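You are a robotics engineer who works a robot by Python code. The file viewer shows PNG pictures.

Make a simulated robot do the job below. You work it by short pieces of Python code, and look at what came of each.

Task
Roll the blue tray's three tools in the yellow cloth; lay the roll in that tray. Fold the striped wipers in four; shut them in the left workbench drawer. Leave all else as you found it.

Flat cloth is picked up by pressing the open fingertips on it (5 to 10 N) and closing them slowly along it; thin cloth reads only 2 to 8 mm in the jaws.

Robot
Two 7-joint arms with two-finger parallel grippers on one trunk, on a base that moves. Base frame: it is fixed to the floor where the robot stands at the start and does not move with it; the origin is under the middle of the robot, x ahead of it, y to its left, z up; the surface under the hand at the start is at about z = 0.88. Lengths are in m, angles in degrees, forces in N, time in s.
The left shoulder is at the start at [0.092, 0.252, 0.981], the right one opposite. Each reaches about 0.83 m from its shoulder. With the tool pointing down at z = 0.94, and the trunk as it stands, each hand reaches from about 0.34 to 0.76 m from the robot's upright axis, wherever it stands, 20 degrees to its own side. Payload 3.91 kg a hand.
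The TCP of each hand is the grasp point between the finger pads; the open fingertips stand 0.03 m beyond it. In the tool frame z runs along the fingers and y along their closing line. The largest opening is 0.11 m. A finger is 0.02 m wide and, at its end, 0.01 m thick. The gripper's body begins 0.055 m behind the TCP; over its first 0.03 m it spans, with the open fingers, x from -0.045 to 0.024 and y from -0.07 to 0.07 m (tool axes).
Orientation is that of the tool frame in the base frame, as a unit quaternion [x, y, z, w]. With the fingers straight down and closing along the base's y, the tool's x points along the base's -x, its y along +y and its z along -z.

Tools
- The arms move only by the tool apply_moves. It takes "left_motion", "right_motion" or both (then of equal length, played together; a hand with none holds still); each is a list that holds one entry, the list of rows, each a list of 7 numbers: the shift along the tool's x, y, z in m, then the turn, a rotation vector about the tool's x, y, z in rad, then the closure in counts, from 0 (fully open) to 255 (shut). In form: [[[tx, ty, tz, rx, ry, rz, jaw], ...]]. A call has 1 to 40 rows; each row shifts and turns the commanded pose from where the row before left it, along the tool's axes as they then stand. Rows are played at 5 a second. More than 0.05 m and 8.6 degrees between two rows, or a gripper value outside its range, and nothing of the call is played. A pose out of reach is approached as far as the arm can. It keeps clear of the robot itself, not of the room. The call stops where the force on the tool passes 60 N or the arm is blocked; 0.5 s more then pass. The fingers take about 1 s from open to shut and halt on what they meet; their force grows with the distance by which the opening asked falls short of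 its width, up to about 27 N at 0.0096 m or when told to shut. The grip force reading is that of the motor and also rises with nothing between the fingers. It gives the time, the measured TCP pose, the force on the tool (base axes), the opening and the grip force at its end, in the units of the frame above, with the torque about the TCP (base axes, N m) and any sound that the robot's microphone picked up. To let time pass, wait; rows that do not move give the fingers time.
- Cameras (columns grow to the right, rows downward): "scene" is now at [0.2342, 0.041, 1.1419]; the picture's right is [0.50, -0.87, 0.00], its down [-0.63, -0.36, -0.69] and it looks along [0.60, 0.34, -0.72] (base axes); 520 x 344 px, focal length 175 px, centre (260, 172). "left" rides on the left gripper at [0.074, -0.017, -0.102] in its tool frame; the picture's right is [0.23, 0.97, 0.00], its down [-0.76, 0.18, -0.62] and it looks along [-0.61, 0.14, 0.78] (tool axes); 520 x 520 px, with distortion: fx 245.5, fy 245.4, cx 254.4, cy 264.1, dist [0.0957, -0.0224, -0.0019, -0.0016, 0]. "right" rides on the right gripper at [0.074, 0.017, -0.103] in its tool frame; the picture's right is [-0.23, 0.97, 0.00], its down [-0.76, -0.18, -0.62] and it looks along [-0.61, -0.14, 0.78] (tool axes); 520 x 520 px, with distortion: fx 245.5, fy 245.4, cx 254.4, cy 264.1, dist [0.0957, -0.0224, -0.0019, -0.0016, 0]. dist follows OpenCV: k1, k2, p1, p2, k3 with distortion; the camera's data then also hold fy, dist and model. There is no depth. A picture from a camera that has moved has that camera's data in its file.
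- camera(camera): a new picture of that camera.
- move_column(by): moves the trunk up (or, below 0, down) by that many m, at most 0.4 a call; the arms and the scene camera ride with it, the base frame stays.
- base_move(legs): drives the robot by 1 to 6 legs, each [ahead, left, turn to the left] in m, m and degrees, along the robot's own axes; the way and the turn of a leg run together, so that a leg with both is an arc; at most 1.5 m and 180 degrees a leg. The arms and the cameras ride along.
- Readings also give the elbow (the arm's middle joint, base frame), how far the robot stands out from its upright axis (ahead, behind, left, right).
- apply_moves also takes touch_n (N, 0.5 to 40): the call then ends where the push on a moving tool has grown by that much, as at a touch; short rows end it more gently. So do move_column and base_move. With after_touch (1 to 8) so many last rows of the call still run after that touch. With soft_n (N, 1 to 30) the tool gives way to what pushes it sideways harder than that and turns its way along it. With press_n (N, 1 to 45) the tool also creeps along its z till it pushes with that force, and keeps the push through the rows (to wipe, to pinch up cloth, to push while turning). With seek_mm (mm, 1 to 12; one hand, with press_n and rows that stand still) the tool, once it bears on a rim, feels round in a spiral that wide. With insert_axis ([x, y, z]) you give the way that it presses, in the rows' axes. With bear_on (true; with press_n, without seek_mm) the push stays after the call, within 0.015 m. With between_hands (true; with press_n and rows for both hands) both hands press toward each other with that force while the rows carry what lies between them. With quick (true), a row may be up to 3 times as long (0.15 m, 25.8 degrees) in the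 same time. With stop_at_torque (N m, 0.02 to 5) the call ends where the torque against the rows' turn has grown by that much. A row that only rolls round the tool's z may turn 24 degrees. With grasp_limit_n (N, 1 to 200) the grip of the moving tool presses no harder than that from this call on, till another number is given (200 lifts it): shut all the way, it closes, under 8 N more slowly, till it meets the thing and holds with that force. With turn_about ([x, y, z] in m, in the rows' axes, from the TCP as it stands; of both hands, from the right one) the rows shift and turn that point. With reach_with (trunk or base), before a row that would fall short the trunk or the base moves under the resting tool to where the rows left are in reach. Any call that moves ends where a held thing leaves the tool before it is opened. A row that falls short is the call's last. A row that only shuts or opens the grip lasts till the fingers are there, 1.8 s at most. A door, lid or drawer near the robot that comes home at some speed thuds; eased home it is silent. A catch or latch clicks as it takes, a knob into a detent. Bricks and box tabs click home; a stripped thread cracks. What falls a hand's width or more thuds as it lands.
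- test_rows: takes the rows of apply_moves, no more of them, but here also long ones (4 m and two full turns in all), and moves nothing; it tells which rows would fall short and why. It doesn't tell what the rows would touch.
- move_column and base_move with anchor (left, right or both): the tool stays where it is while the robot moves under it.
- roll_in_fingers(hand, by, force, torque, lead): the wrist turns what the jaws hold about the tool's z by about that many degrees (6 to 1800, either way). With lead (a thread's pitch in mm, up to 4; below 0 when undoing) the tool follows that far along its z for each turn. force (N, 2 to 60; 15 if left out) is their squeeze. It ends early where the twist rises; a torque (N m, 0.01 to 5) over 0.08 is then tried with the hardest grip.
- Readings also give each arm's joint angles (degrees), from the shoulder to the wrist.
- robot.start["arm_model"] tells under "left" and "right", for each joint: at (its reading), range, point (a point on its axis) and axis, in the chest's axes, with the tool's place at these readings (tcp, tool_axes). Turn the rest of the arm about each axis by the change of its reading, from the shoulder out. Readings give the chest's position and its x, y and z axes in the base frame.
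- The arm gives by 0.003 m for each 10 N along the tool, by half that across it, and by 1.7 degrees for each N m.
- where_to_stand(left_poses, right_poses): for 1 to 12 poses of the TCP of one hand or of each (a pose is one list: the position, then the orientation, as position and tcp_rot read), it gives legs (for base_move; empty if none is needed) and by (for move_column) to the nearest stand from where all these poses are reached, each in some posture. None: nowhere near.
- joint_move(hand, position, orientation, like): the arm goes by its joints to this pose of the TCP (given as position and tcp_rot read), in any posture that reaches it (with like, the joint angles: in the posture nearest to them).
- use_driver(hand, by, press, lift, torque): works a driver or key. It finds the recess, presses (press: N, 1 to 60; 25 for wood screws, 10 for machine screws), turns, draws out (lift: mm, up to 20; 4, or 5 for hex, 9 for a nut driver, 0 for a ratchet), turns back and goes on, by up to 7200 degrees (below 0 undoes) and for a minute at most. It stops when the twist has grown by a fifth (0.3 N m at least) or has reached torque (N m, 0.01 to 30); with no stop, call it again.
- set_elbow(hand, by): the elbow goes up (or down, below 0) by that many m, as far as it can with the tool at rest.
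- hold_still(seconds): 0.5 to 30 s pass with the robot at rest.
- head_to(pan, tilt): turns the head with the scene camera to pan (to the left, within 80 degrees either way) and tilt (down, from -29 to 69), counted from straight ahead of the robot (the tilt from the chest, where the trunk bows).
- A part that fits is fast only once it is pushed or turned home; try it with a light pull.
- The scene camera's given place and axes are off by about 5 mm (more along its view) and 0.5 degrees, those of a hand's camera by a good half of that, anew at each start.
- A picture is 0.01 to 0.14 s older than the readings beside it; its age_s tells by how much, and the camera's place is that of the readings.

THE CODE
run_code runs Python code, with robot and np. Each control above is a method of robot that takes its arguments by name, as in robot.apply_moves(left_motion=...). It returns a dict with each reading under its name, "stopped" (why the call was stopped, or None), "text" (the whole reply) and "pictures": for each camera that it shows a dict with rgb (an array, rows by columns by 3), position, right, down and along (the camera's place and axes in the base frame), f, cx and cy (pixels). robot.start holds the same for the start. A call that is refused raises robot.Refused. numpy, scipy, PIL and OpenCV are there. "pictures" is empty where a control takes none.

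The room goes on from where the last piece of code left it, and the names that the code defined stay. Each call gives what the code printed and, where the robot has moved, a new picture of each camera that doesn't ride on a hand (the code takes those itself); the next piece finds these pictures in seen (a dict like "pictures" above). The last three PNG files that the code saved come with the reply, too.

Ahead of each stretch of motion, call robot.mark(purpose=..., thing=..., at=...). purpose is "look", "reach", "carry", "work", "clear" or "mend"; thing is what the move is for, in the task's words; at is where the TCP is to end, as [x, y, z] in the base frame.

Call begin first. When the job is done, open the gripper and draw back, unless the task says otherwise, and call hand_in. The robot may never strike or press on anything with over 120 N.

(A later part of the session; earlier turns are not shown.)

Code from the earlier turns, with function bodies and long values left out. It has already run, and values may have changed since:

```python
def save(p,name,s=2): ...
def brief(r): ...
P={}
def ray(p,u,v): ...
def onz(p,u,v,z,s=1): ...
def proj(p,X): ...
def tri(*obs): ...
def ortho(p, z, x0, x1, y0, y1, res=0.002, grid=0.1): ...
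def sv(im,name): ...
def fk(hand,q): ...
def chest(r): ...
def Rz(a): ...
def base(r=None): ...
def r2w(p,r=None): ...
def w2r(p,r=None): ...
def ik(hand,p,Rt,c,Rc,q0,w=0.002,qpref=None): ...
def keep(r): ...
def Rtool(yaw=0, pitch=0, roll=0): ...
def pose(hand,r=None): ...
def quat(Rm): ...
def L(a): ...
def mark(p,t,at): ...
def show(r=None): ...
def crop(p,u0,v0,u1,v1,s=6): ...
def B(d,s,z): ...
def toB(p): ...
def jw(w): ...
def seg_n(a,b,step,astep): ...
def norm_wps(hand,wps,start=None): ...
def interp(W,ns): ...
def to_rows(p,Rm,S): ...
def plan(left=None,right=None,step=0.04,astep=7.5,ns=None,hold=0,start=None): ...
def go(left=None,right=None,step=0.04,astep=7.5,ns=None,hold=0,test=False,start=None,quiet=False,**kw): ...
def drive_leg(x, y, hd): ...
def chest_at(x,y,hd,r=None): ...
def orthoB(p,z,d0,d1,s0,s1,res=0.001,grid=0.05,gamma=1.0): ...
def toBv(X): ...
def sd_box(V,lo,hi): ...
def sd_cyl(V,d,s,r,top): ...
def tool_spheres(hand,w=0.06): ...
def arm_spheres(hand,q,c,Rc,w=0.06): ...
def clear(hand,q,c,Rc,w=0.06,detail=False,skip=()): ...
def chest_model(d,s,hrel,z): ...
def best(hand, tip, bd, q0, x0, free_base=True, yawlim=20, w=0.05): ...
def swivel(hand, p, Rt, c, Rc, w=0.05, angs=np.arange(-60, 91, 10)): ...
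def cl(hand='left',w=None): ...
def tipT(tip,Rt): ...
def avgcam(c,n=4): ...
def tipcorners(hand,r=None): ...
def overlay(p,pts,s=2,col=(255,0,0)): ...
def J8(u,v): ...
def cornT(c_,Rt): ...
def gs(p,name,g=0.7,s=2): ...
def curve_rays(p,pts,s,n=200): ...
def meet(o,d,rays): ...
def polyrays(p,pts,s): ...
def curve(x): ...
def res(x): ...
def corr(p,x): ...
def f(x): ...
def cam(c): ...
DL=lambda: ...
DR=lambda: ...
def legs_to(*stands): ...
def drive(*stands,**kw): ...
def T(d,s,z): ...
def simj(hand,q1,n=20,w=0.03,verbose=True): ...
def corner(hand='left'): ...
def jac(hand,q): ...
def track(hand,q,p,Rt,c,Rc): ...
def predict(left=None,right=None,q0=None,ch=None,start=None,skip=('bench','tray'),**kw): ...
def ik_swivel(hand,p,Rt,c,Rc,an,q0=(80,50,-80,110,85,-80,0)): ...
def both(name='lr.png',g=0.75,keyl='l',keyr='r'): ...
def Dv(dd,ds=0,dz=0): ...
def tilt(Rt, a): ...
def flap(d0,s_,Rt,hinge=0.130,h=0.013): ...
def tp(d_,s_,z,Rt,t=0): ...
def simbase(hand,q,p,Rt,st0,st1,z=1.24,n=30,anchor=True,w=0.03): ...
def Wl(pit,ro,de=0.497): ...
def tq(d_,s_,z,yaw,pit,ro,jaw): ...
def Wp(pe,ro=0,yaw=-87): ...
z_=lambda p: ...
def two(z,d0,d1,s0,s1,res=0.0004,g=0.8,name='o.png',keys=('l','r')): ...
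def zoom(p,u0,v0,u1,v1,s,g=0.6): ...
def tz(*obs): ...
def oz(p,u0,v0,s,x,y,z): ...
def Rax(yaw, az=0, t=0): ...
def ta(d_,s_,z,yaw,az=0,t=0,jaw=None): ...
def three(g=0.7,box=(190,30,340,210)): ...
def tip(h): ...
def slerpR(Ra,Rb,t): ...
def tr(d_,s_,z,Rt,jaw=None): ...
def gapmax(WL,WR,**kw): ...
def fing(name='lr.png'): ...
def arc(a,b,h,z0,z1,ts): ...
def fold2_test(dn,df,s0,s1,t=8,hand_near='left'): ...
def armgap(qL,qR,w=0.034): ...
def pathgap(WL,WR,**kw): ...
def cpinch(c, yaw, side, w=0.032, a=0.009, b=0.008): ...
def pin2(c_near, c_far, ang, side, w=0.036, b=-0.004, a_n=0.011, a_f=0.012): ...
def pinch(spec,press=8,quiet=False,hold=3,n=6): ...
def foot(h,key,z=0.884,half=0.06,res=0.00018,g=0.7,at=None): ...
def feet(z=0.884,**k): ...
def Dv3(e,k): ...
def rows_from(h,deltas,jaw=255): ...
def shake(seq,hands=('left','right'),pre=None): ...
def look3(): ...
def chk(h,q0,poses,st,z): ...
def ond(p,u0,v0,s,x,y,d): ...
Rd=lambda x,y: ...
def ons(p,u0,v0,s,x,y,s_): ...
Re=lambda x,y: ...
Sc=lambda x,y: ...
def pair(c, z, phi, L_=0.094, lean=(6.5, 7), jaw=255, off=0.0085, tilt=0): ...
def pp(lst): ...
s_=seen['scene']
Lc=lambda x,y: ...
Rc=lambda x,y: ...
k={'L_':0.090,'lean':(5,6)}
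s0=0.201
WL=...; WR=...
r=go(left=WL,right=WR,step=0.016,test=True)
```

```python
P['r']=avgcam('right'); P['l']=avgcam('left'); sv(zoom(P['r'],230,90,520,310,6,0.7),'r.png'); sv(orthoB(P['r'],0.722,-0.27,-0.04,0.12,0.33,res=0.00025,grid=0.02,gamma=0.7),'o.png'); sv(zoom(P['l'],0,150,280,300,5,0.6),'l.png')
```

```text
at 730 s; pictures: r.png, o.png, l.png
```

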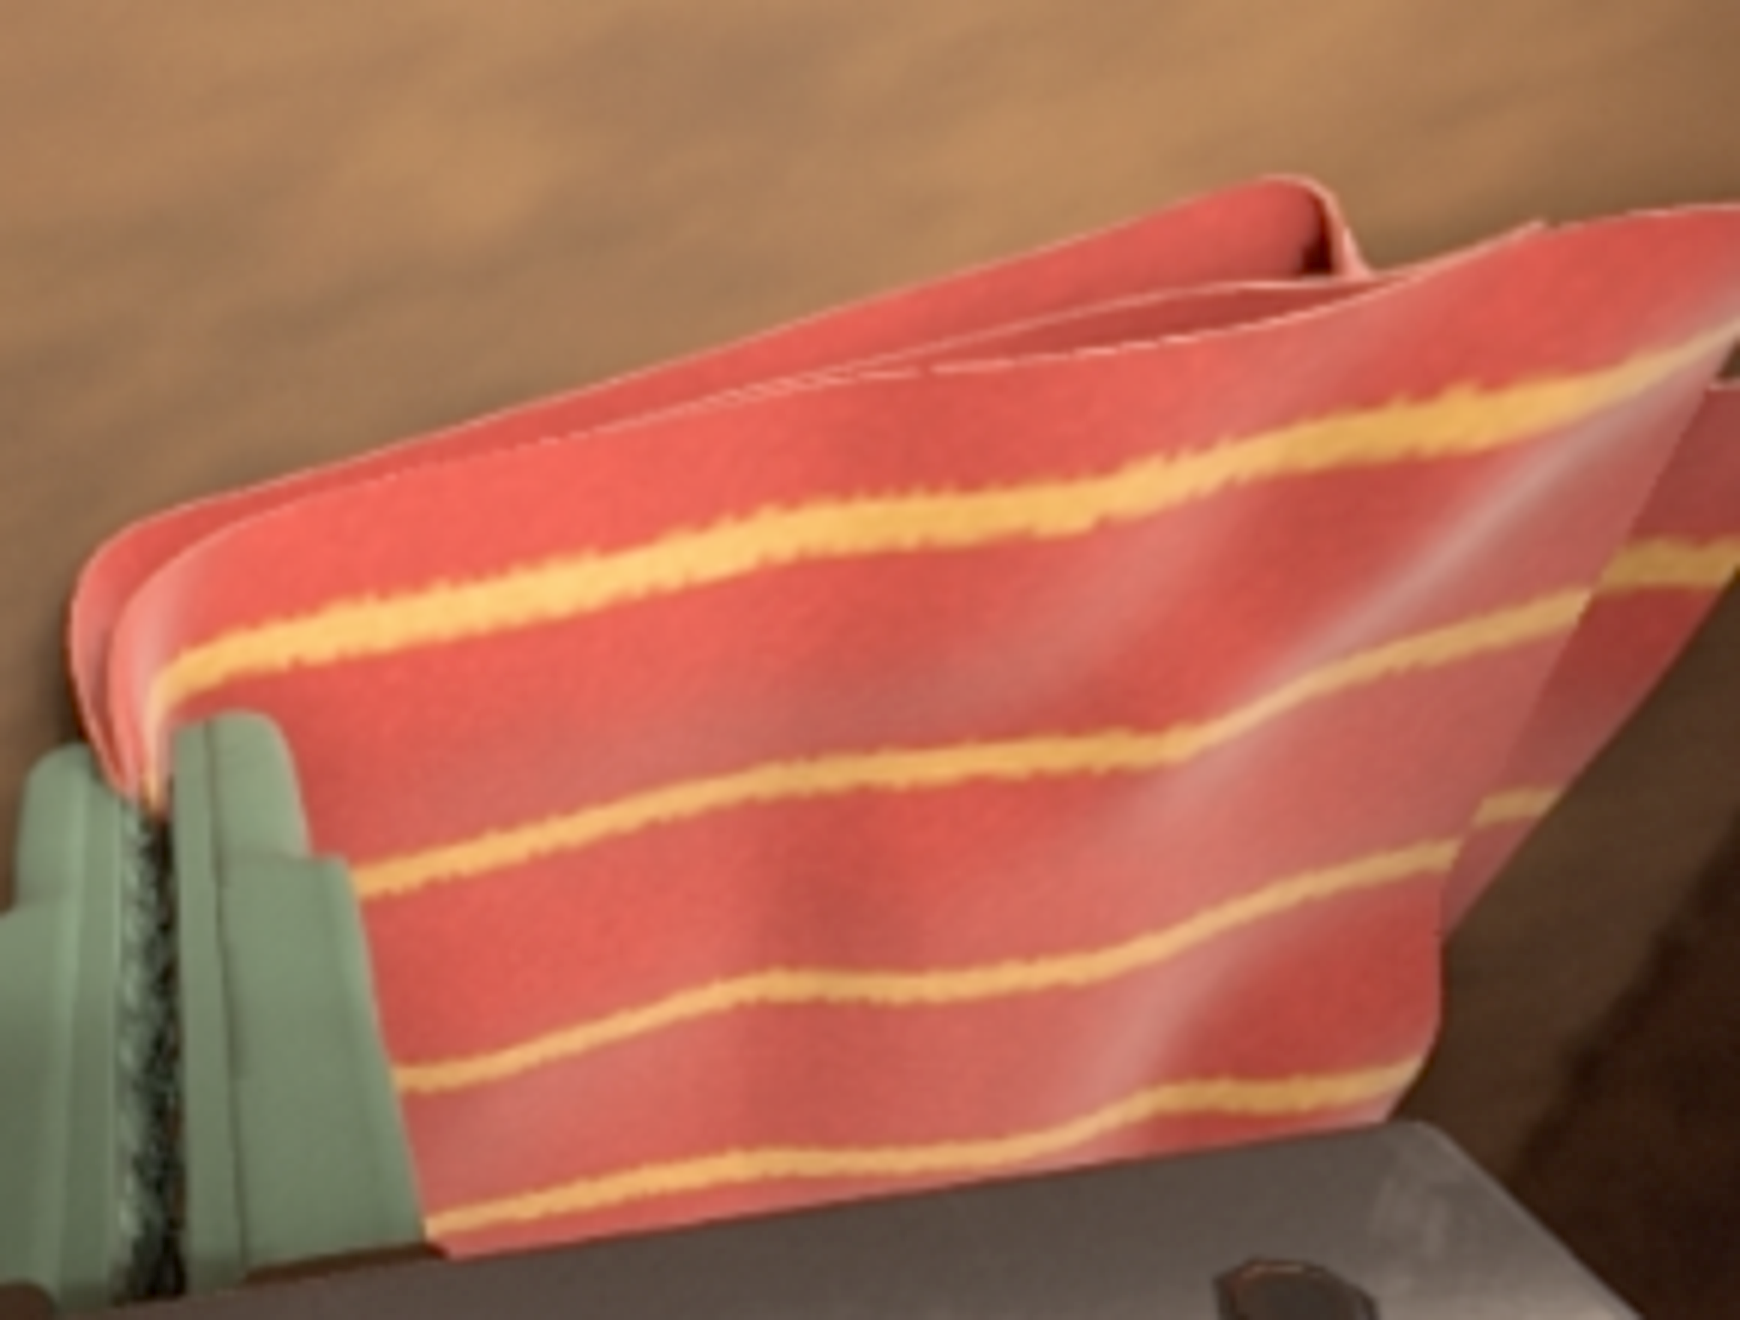

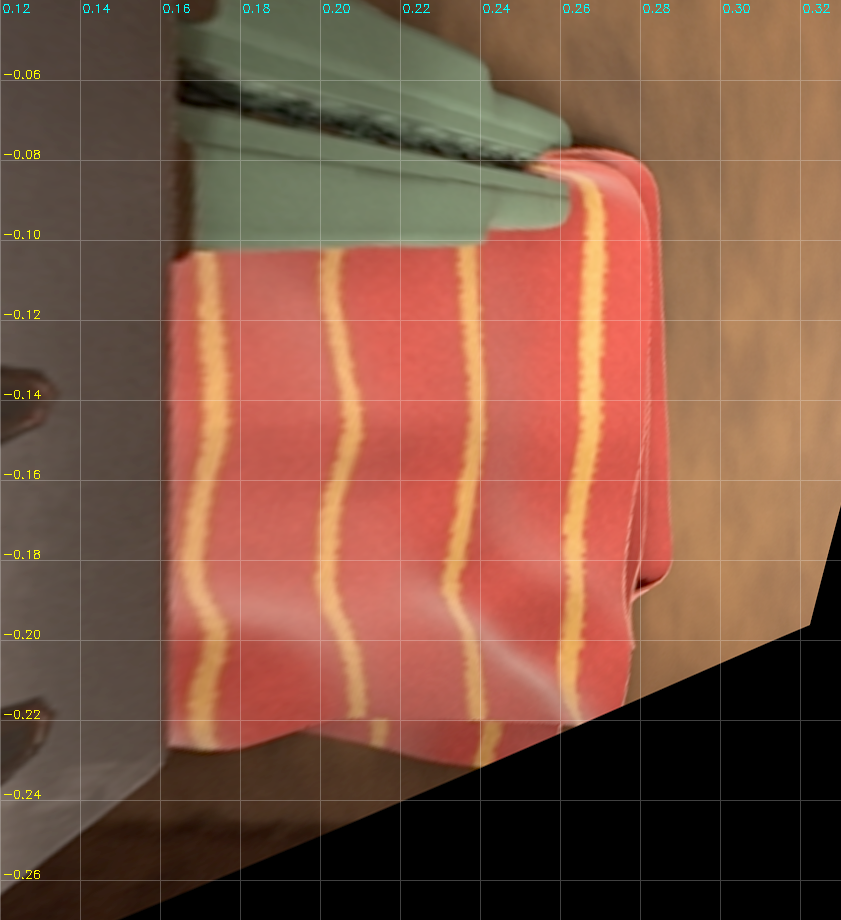

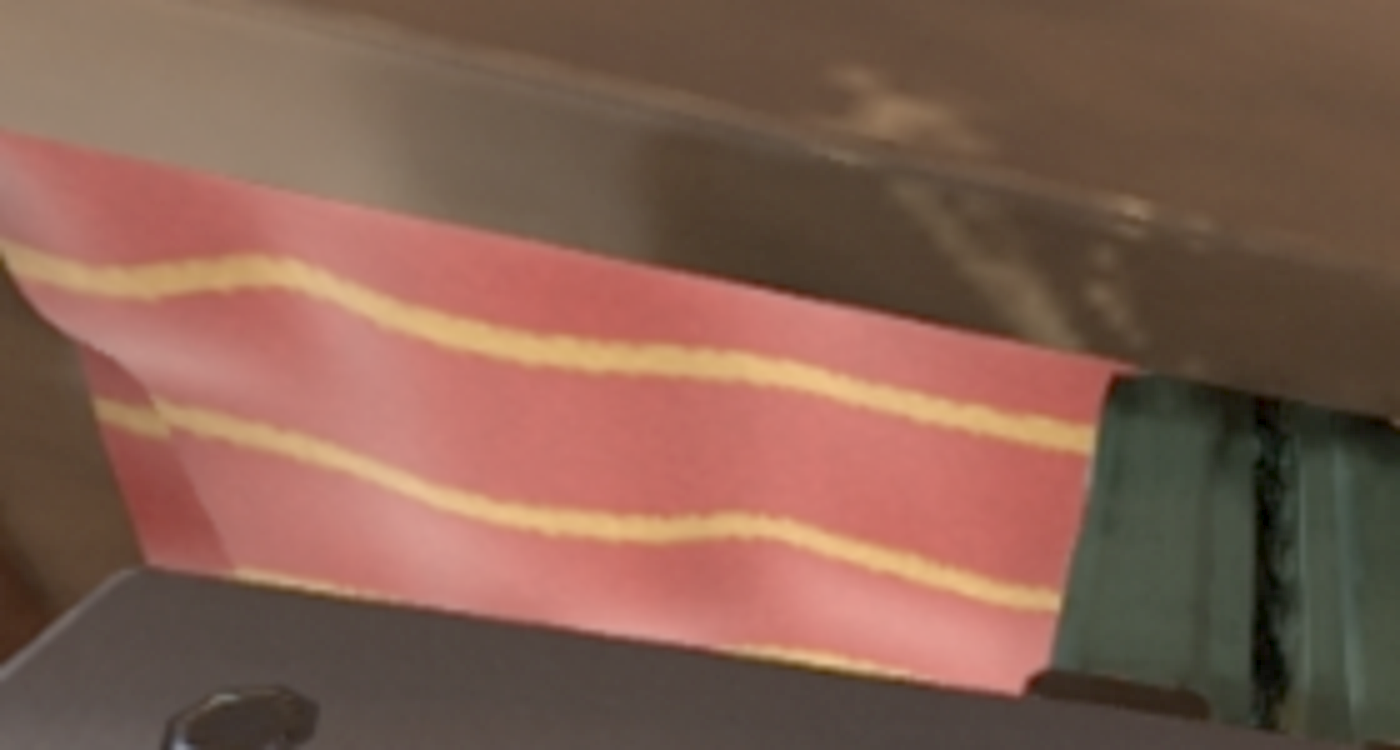

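```python
k={'L_':0.089,'lean':(5,6)}
WL,WR=pp([((-0.09,s0),0.76,90,k),((-0.088,s0),0.815,90,k),((-0.05,s0),0.868,90,k)])
mark('mend','red striped wiper',pair((-0.175,s0),0.73,90)[1][0])
go(left=WL,right=WR,step=0.02,hold=4)
P['l']=avgcam('left'); P['r']=avgcam('right'); P['s']=avgcam('scene')
sv(np.hstack([zoom(P['l'],195,110,315,240,7,0.5),zoom(P['r'],195,110,315,240,7,0.55)]),'lr.png'); sv(zoom(P['s'],215,160,305,240,12,0.6),'s.png')
```

```text
t 732.7 stop: None | base [-0.2134, 0.578, -7.5] chest [-0.2094, 0.5755, 1.2414] head [-0.1, 52.0]
  left [0.3033, 0.5815, 0.8982] [0.751, 0.659, -0.034, 0.026] F [-0.7, 0.2, -0.6] w 0.0024 g 27.2 q [86.6, 19.2, -90.6, 77.4, 78.8, -76.7, -31.2] elb [0.161, 0.864, 1.144]
  right [0.2888, 0.481, 0.8969] [-0.657, 0.752, 0.03, 0.041] F [-0.1, 0.4, 0.2] w 0.0031 g 11.8 q [83.7, 13.6, -86.5, 74.2, 74.6, -78.4, -29.1] elb [0.0809, 0.2341, 1.128]
  >> left joints allow a turn about the tool's z of: [140.0, -240.0]
  >> right joints allow a turn about the tool's z of: [230.0, -140.0]
at 733 s; pictures: scene, lr.png, s.png
```

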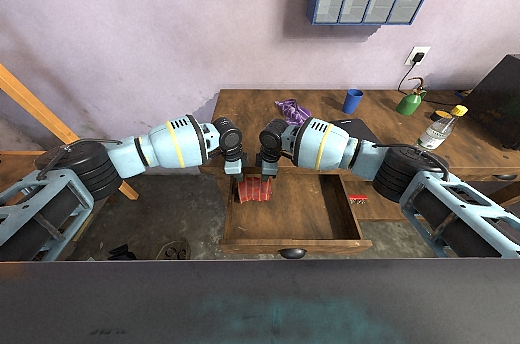

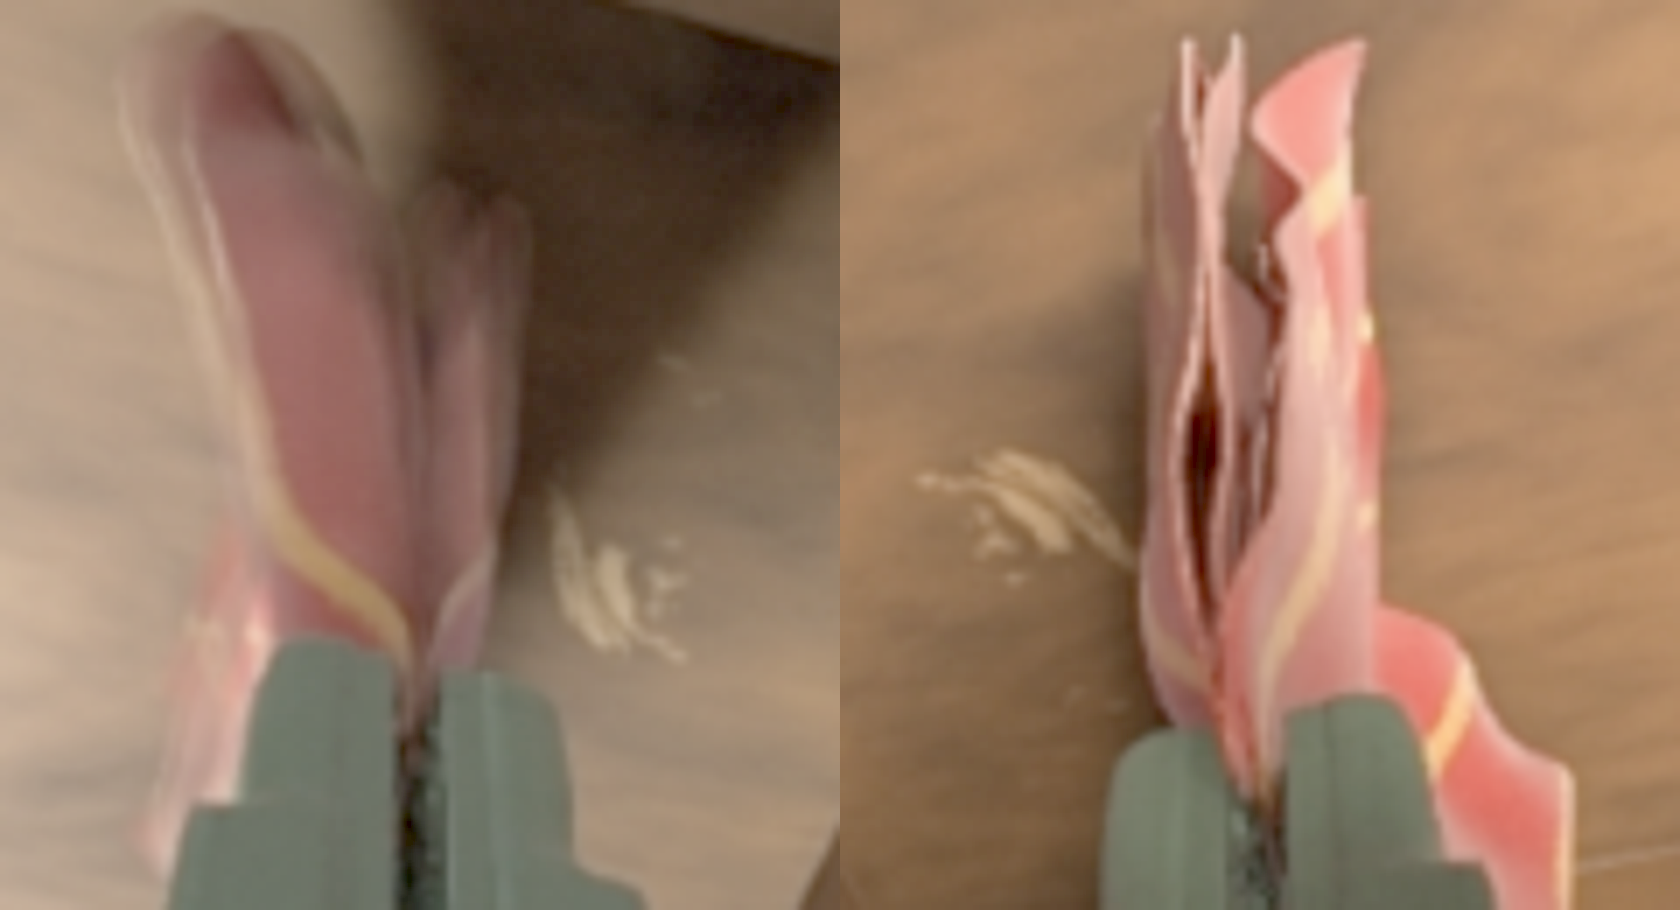

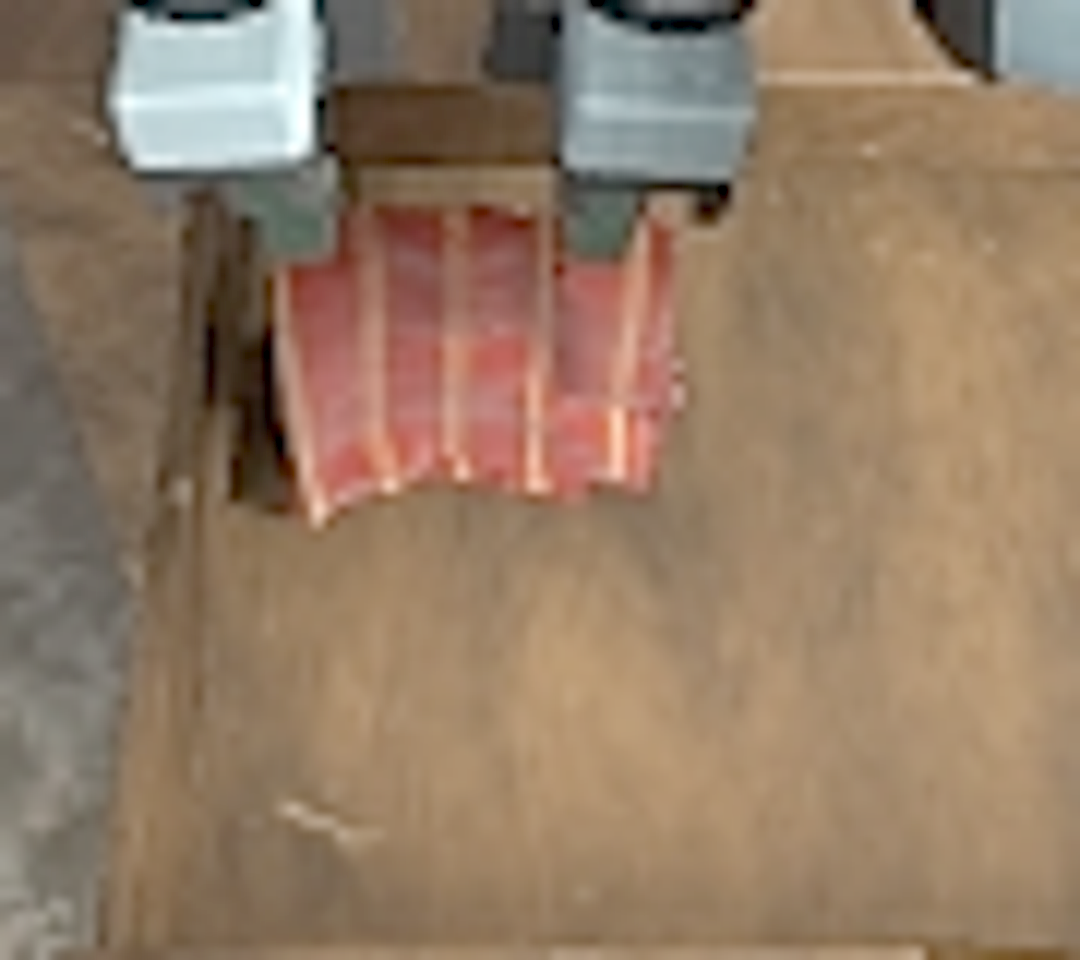

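```python
WL,WR=pp([((-0.034,s0),0.866,90,k),((-0.038,s0),0.843,90,k),((-0.08,s0),0.834,90,k),((-0.122,s0),0.792,90,k),((-0.163,s0),0.747,90,k),((-0.175,s0),0.730,90,k)])
r=go(left=WL,right=WR,step=0.016,test=True)
if 'every row' in r['text']:
    go(left=WL,right=WR,step=0.016)
    P['r']=avgcam('right'); P['l']=avgcam('left'); sv(zoom(P['r'],0,90,330,310,5,0.7),'r.png'); sv(orthoB(P['r'],0.722,-0.22,0.0,0.12,0.33,res=0.00025,grid=0.02,gamma=0.7),'o.png'); sv(zoom(P['l'],220,170,520,350,5,0.5),'l.png')
```

```text
17 rows: every row is in reach
t 737.1 stop: None | base [-0.2134, 0.578, -7.5] chest [-0.2096, 0.5755, 1.2415] head [-0.1, 52.0]
  left [0.1788, 0.5994, 0.759] [0.751, 0.659, -0.032, 0.029] F [-0.4, -0.1, 1.8] w 0.0024 g 26.8 q [72.3, 23.5, -100.6, 91.3, 60.6, -64.7, -14.5] elb [0.1229, 0.8929, 1.0699]
  right [0.1642, 0.4964, 0.7607] [-0.66, 0.749, 0.035, 0.039] F [0.4, 0.3, 1.3] w 0.0032 g 11.2 q [69.7, 17.9, -96.9, 87.5, 59.1, -67.3, -14.1] elb [0.0361, 0.2151, 1.0539]
  >> left joints allow a turn about the tool's z of: [170.0, -240.0]
  >> right joints allow a turn about the tool's z of: [230.0, -170.0]
at 737 s; pictures: scene, r.png, o.png, l.png
```

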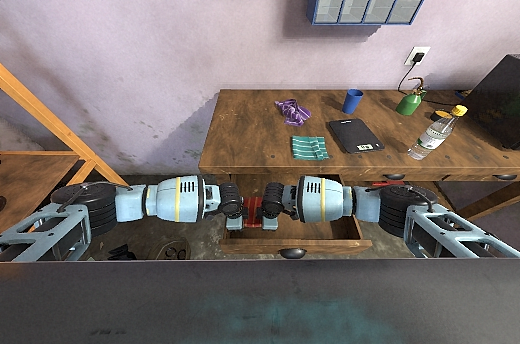

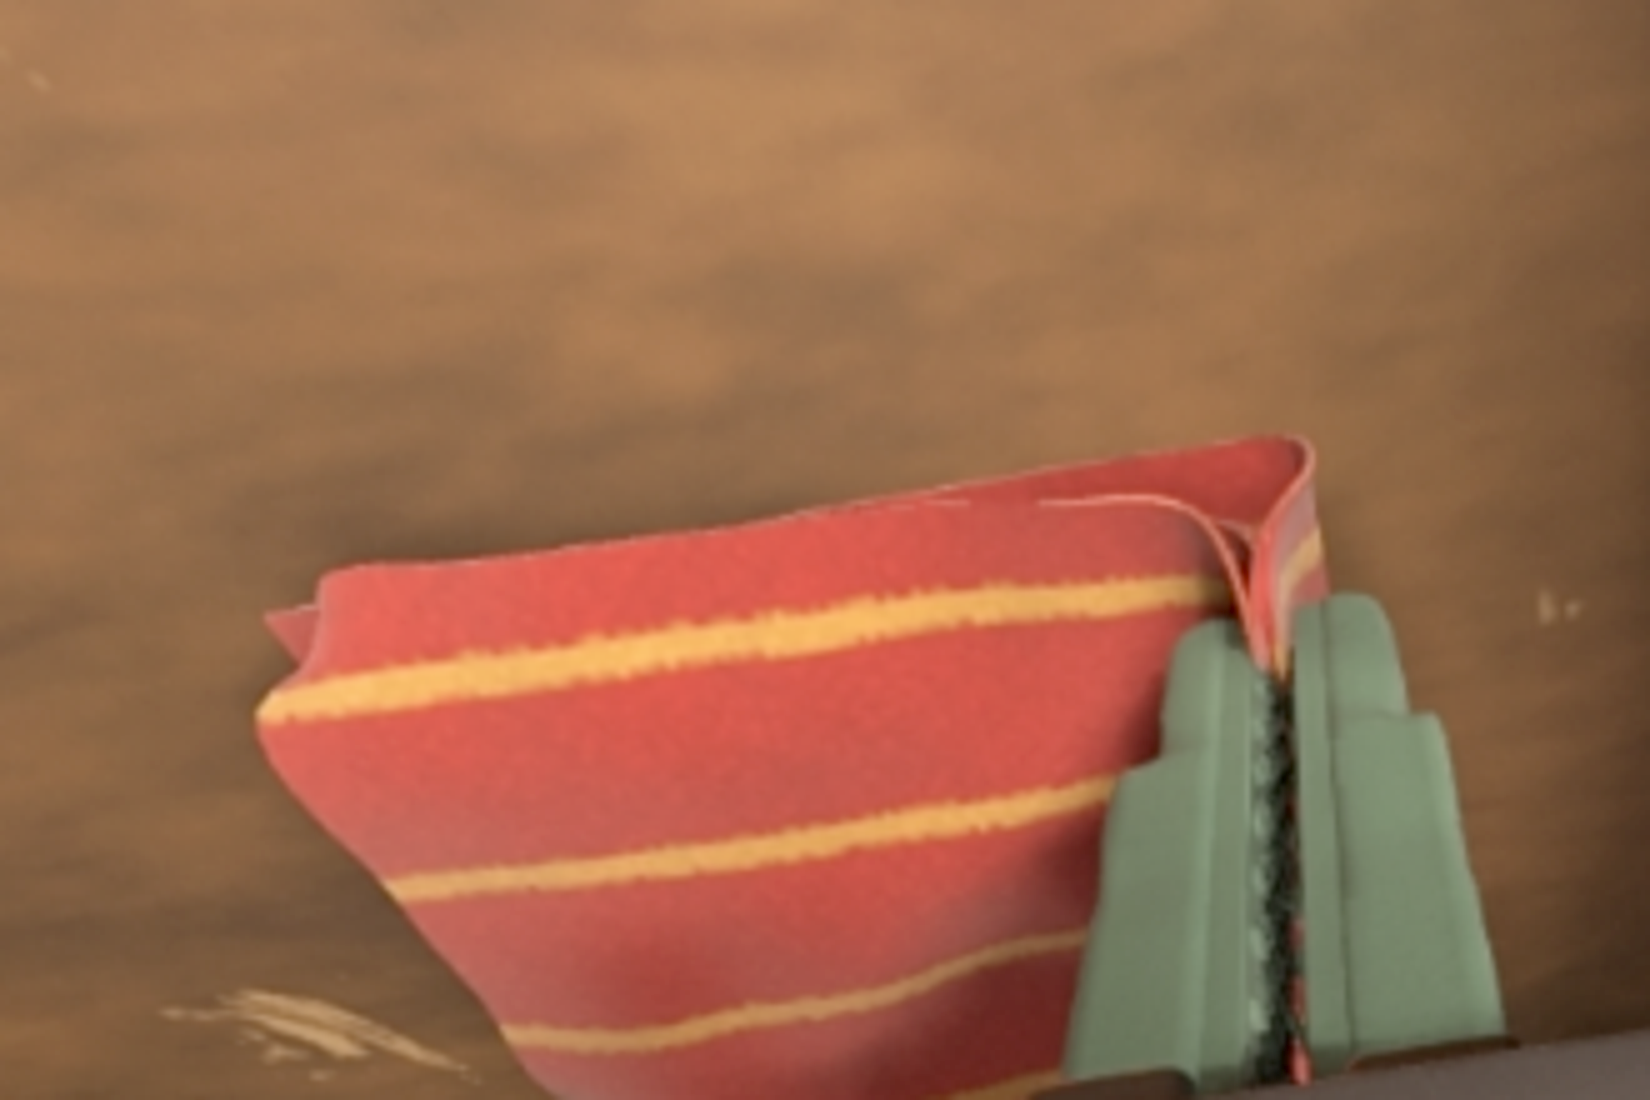

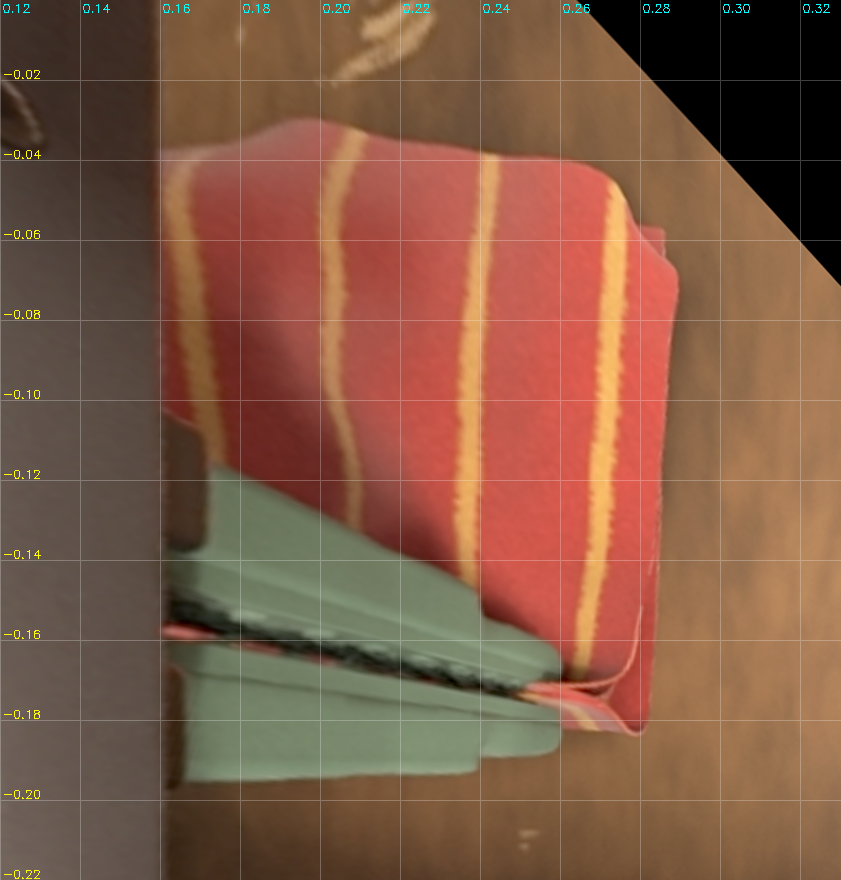

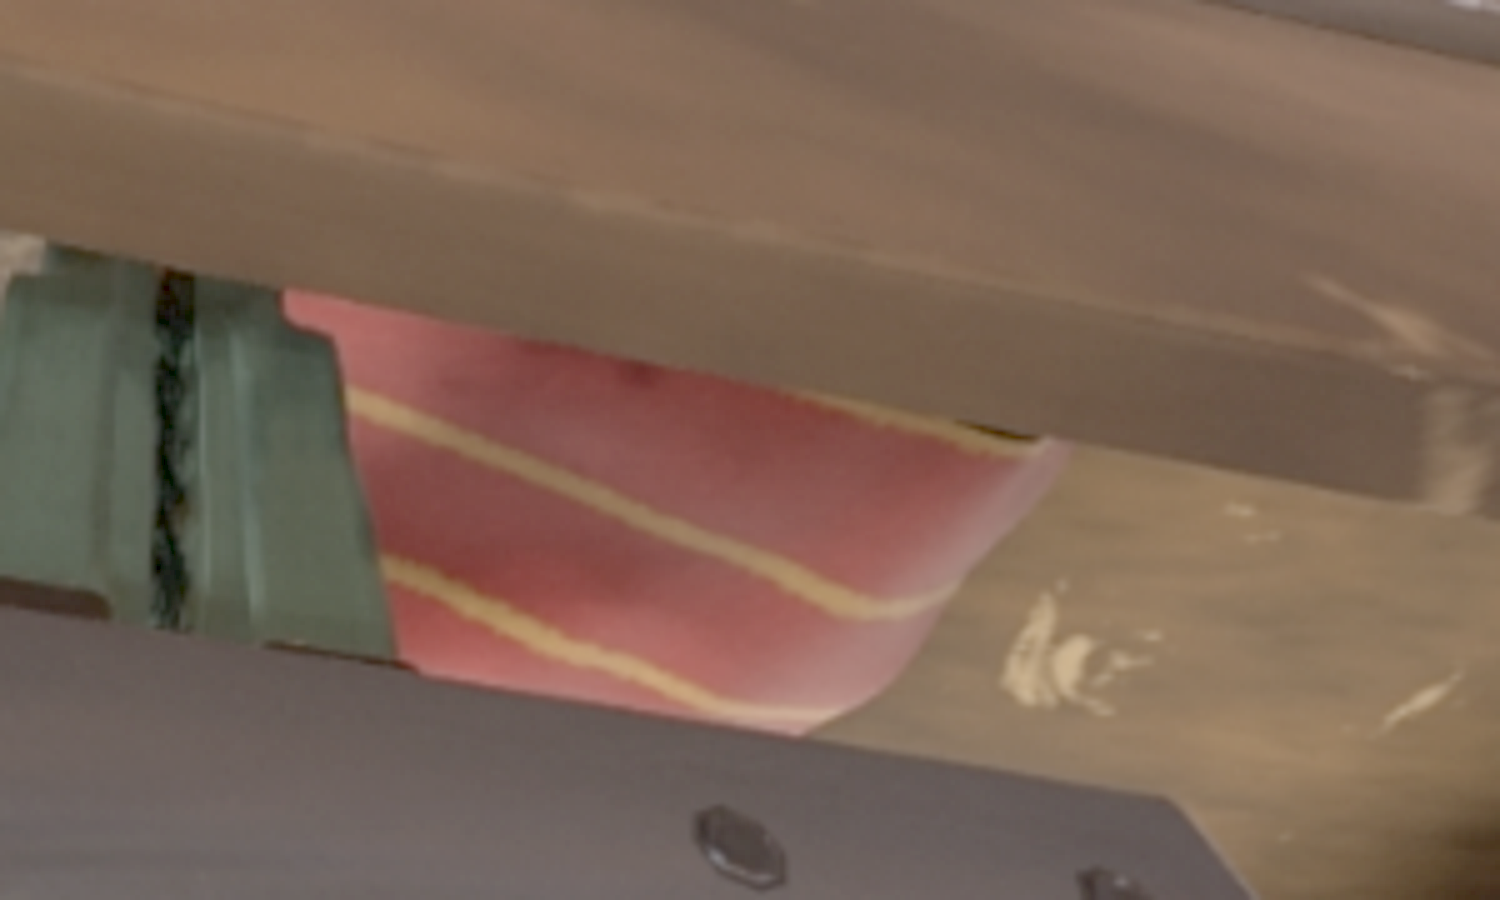

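```python
mark('clear','red striped wiper',pair((-0.12,0.26),0.96,90)[1][0])
k2=dict(k,jaw=jw(0.02))
WL,WR=pp([((-0.180,s0),0.734,90,k2)]); go(left=WL,right=WR,ns=[2],hold=1,quiet=True)
k3=dict(k,jaw=jw(0.03),L_=0.11)
WL,WR=pp([((-0.181,s0),0.765,90,k2),((-0.15,s0+0.02),0.83,90,k3)]); go(left=WL,right=WR,step=0.025)
P['r']=avgcam('right'); P['l']=avgcam('left'); P['s']=avgcam('scene')
sv(np.hstack([orthoB(P[c],0.724,-0.25,0.0,0.10,0.33,res=0.0003,grid=0.05,gamma=0.6) for c in 'lr']),'o.png'); both(g=0.6)
```

```text
t 739.7 stop: None | base [-0.2134, 0.5781, -7.5] chest [-0.2091, 0.5757, 1.241] head [-0.1, 52.0]
  left [0.202, 0.5857, 0.8606] [0.751, 0.659, -0.035, 0.028] F [-0.6, 0.0, -0.3] w 0.0304 g 0.1 q [80.9, 24.9, -94.3, 98.6, 69.1, -75.0, -14.0] elb [0.1452, 0.8981, 1.115]
  right [0.1859, 0.4634, 0.8598] [-0.66, 0.75, 0.034, 0.04] F [0.1, 0.5, 0.0] w 0.0303 g 0.0 q [78.9, 25.2, -91.9, 98.8, 67.6, -75.7, -14.7] elb [0.0459, 0.1729, 1.1059]
  >> left joints allow a turn about the tool's z of: [160.0, -230.0]
  >> right joints allow a turn about the tool's z of: [230.0, -160.0]
at 740 s; pictures: scene, o.png, lr.png
```

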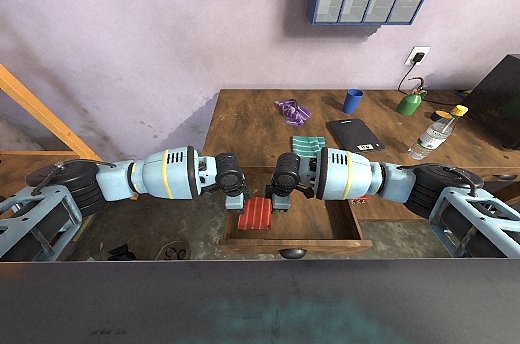

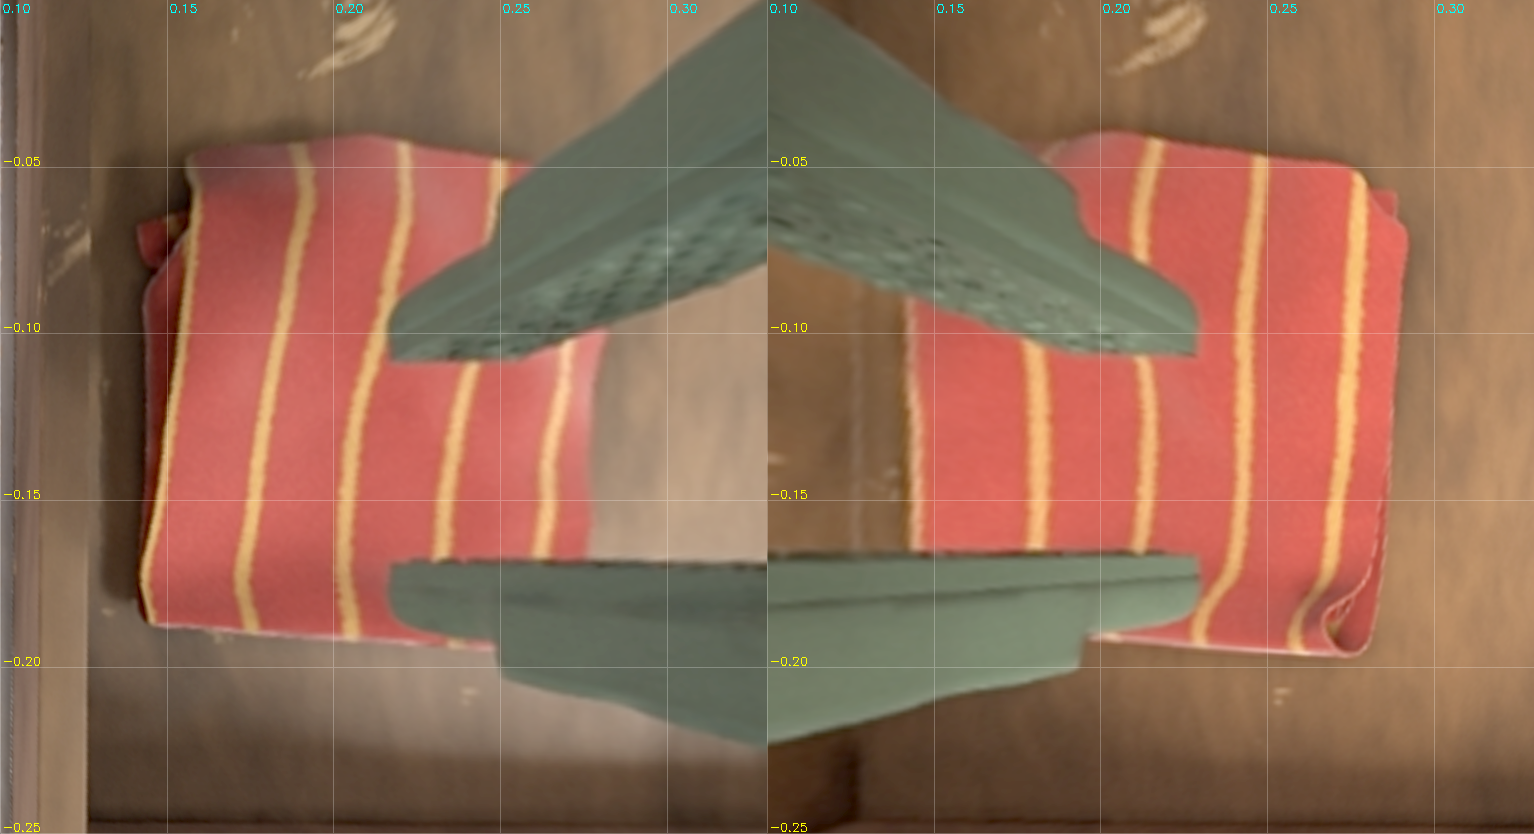

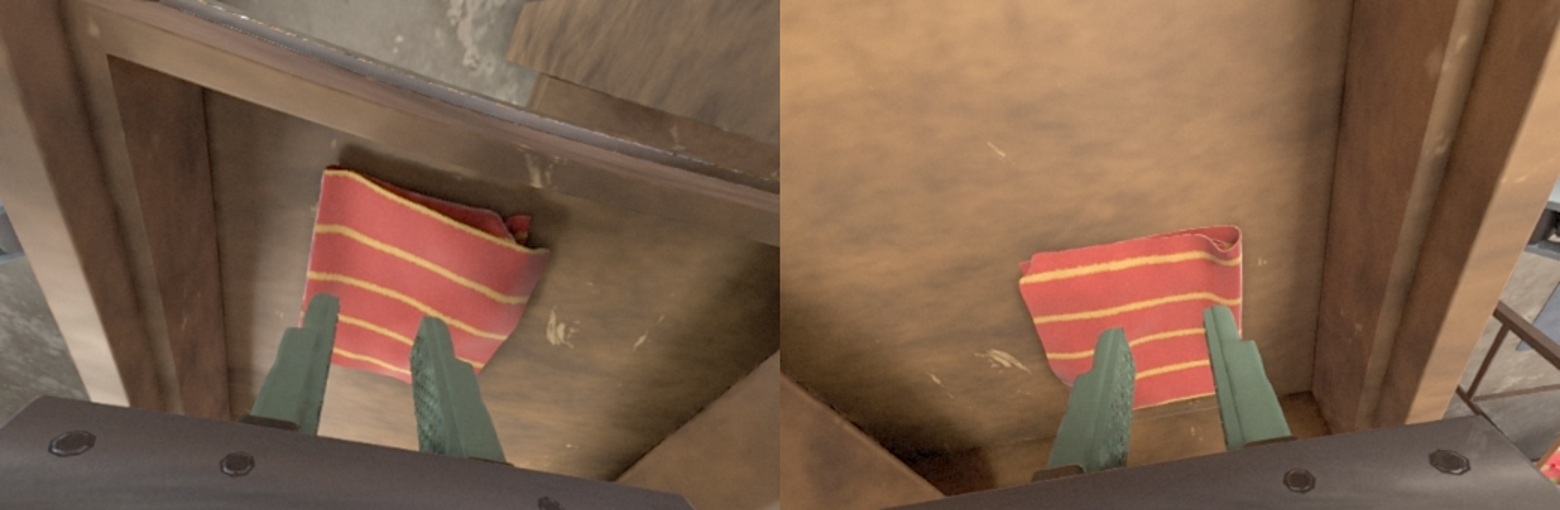

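```python
j=jw(0.036)
ka=dict(L_=0.115,lean=(6,6),jaw=j)
WL,WR=pp([((-0.125,0.24),0.90,105,ka),((-0.09,0.265),0.955,145,ka),((-0.055,0.285),0.965,180,ka)])
predict(WL,WR); print(pathgap(WL,WR)); r=go(left=WL,right=WR,test=True)
if 'every row' in r['text']:
    mark('reach','teal striped wiper',B(0.16,0.39,0.91))
    go(left=WL,right=WR,quiet=True); drive((-0.405,0.32,0))
    print(toB(tip('left')),toB(tip('right')))
    P['r']=avgcam('right'); P['l']=avgcam('left'); both(g=0.6); two(0.89,0.0,0.21,0.33,0.56,res=0.0003,g=0.7)
```

```text
pred left q [ 88.   3. -81.  86.  69. -96.  80.] elb [-0.213 -0.012  1.156] clear (0.499, {}) err 0.0 limit (19, 6) minj6 77
  pred right q [  97.    8.  -88.   55.   89.  -91. -133.] elb [-0.205  0.498  1.201] clear (0.305, {}) err 0.0 limit (24, 6) minj6 77
(0.005, 13)
14 rows: every row is in reach
t 744.8 stop: None | base [-0.0706, 0.4642, -7.5] chest [-0.0665, 0.4631, 1.2411] head [-0.1, 52.0]
  left [0.3622, 0.3474, 0.9933] [0.068, 0.996, -0.001, 0.055] F [-0.4, -0.2, -0.5] w 0.0354 g 0.0 q [89.0, 2.8, -82.2, 85.8, 68.9, -95.2, 80.4] elb [0.3051, 0.6551, 1.159]
  right [0.4825, 0.3243, 0.9937] [0.996, -0.067, -0.053, -0.003] F [0.3, -0.1, -0.2] w 0.0342 g 0.0 q [96.1, 8.2, -86.4, 55.1, 87.1, -92.3, -132.9] elb [0.245, 0.1511, 1.1969]
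  base [-0.4045  0.32    0.    ] -0.0
[0.0431 0.3795 0.9635] [0.1589 0.387  0.9639]
at 745 s; pictures: scene, lr.png, o.png
```

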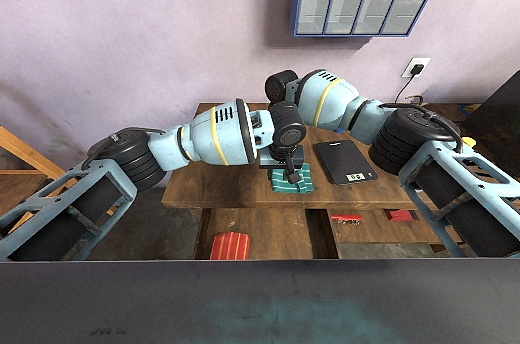

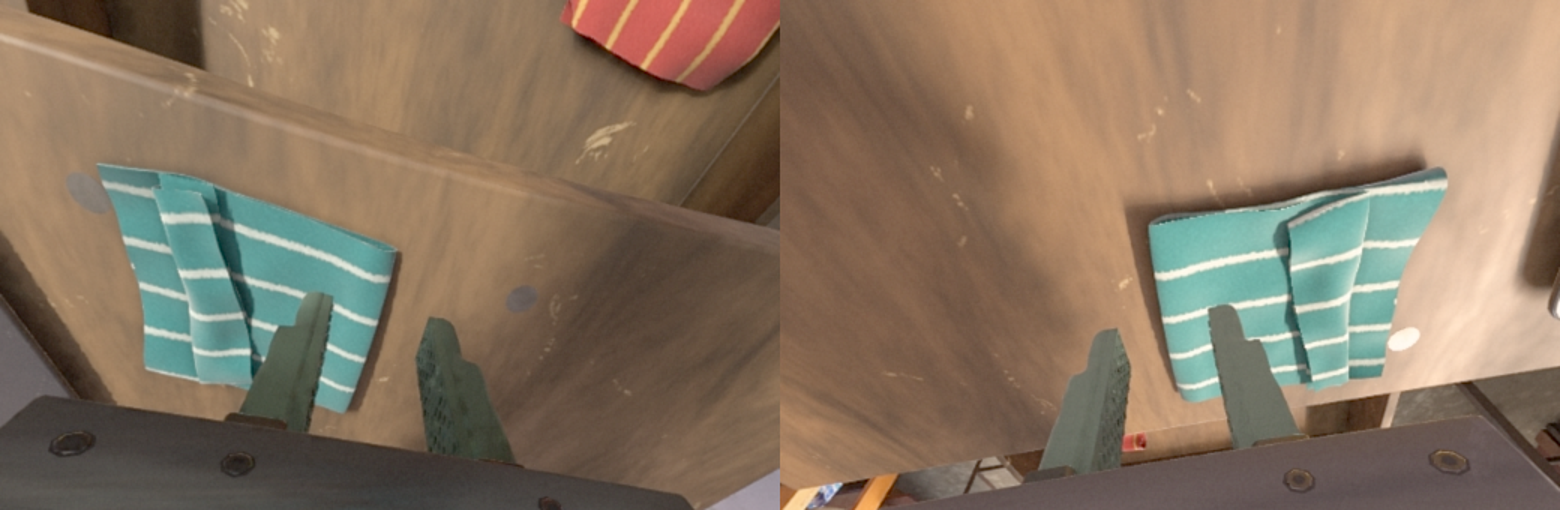

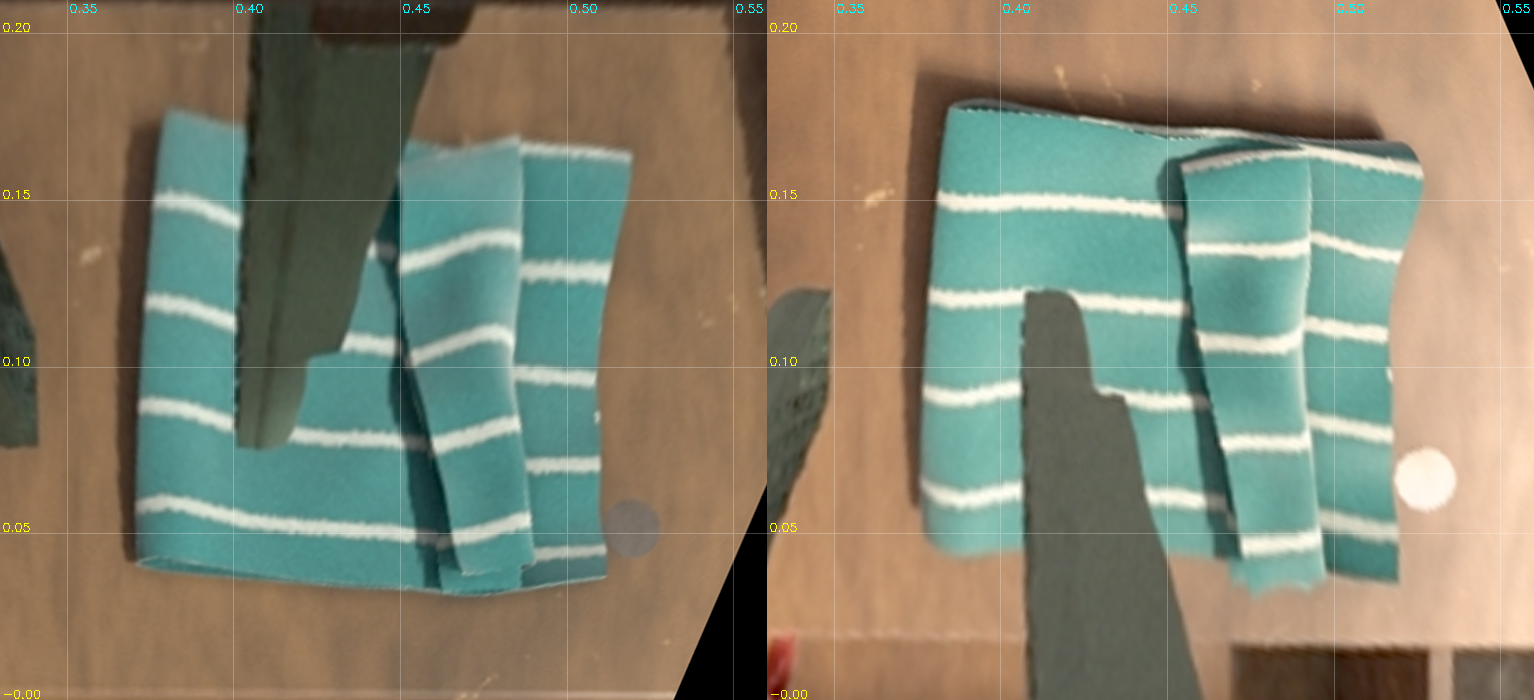

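```python
pl_=(0.061,0.389); pr_=(0.164,0.400)
WL=[ta(*pl_,0.92,-3,87,6.5,jaw=j),ta(*pl_,0.902,-3,87,6.5,jaw=j)]; WR=[ta(*pr_,0.92,177,267,6,jaw=j),ta(*pr_,0.902,177,267,6,jaw=j)]
r=go(left=WL,right=WR,test=True)
if 'every row' in r['text']:
    go(left=WL,right=WR); feet(0.886); fing()
```

```text
3 rows: every row is in reach
t 745.9 stop: None | base [-0.0703, 0.4639, -7.5] chest [-0.0673, 0.4635, 1.241] head [-0.1, 52.0]
  left [0.3782, 0.3365, 0.9326] [0.091, 0.994, -0.005, 0.057] F [-0.4, 0.0, 0.0] w 0.0354 g 0.0 q [84.2, 0.5, -85.3, 77.3, 64.3, -88.2, 73.3] elb [0.294, 0.6428, 1.1309]
  right [0.4851, 0.3104, 0.9326] [0.994, -0.09, -0.053, -0.005] F [-0.3, -0.1, 0.0] w 0.0342 g 0.1 q [90.5, 7.7, -87.1, 50.5, 83.9, -87.2, -134.3] elb [0.2399, 0.1542, 1.1649]
  >> left joints allow a turn about the tool's z of: [250.0, -120.0]
  >> right joints allow a turn about the tool's z of: [310.0, -30.0]
at 746 s; pictures: scene, o.png, lr.png
```

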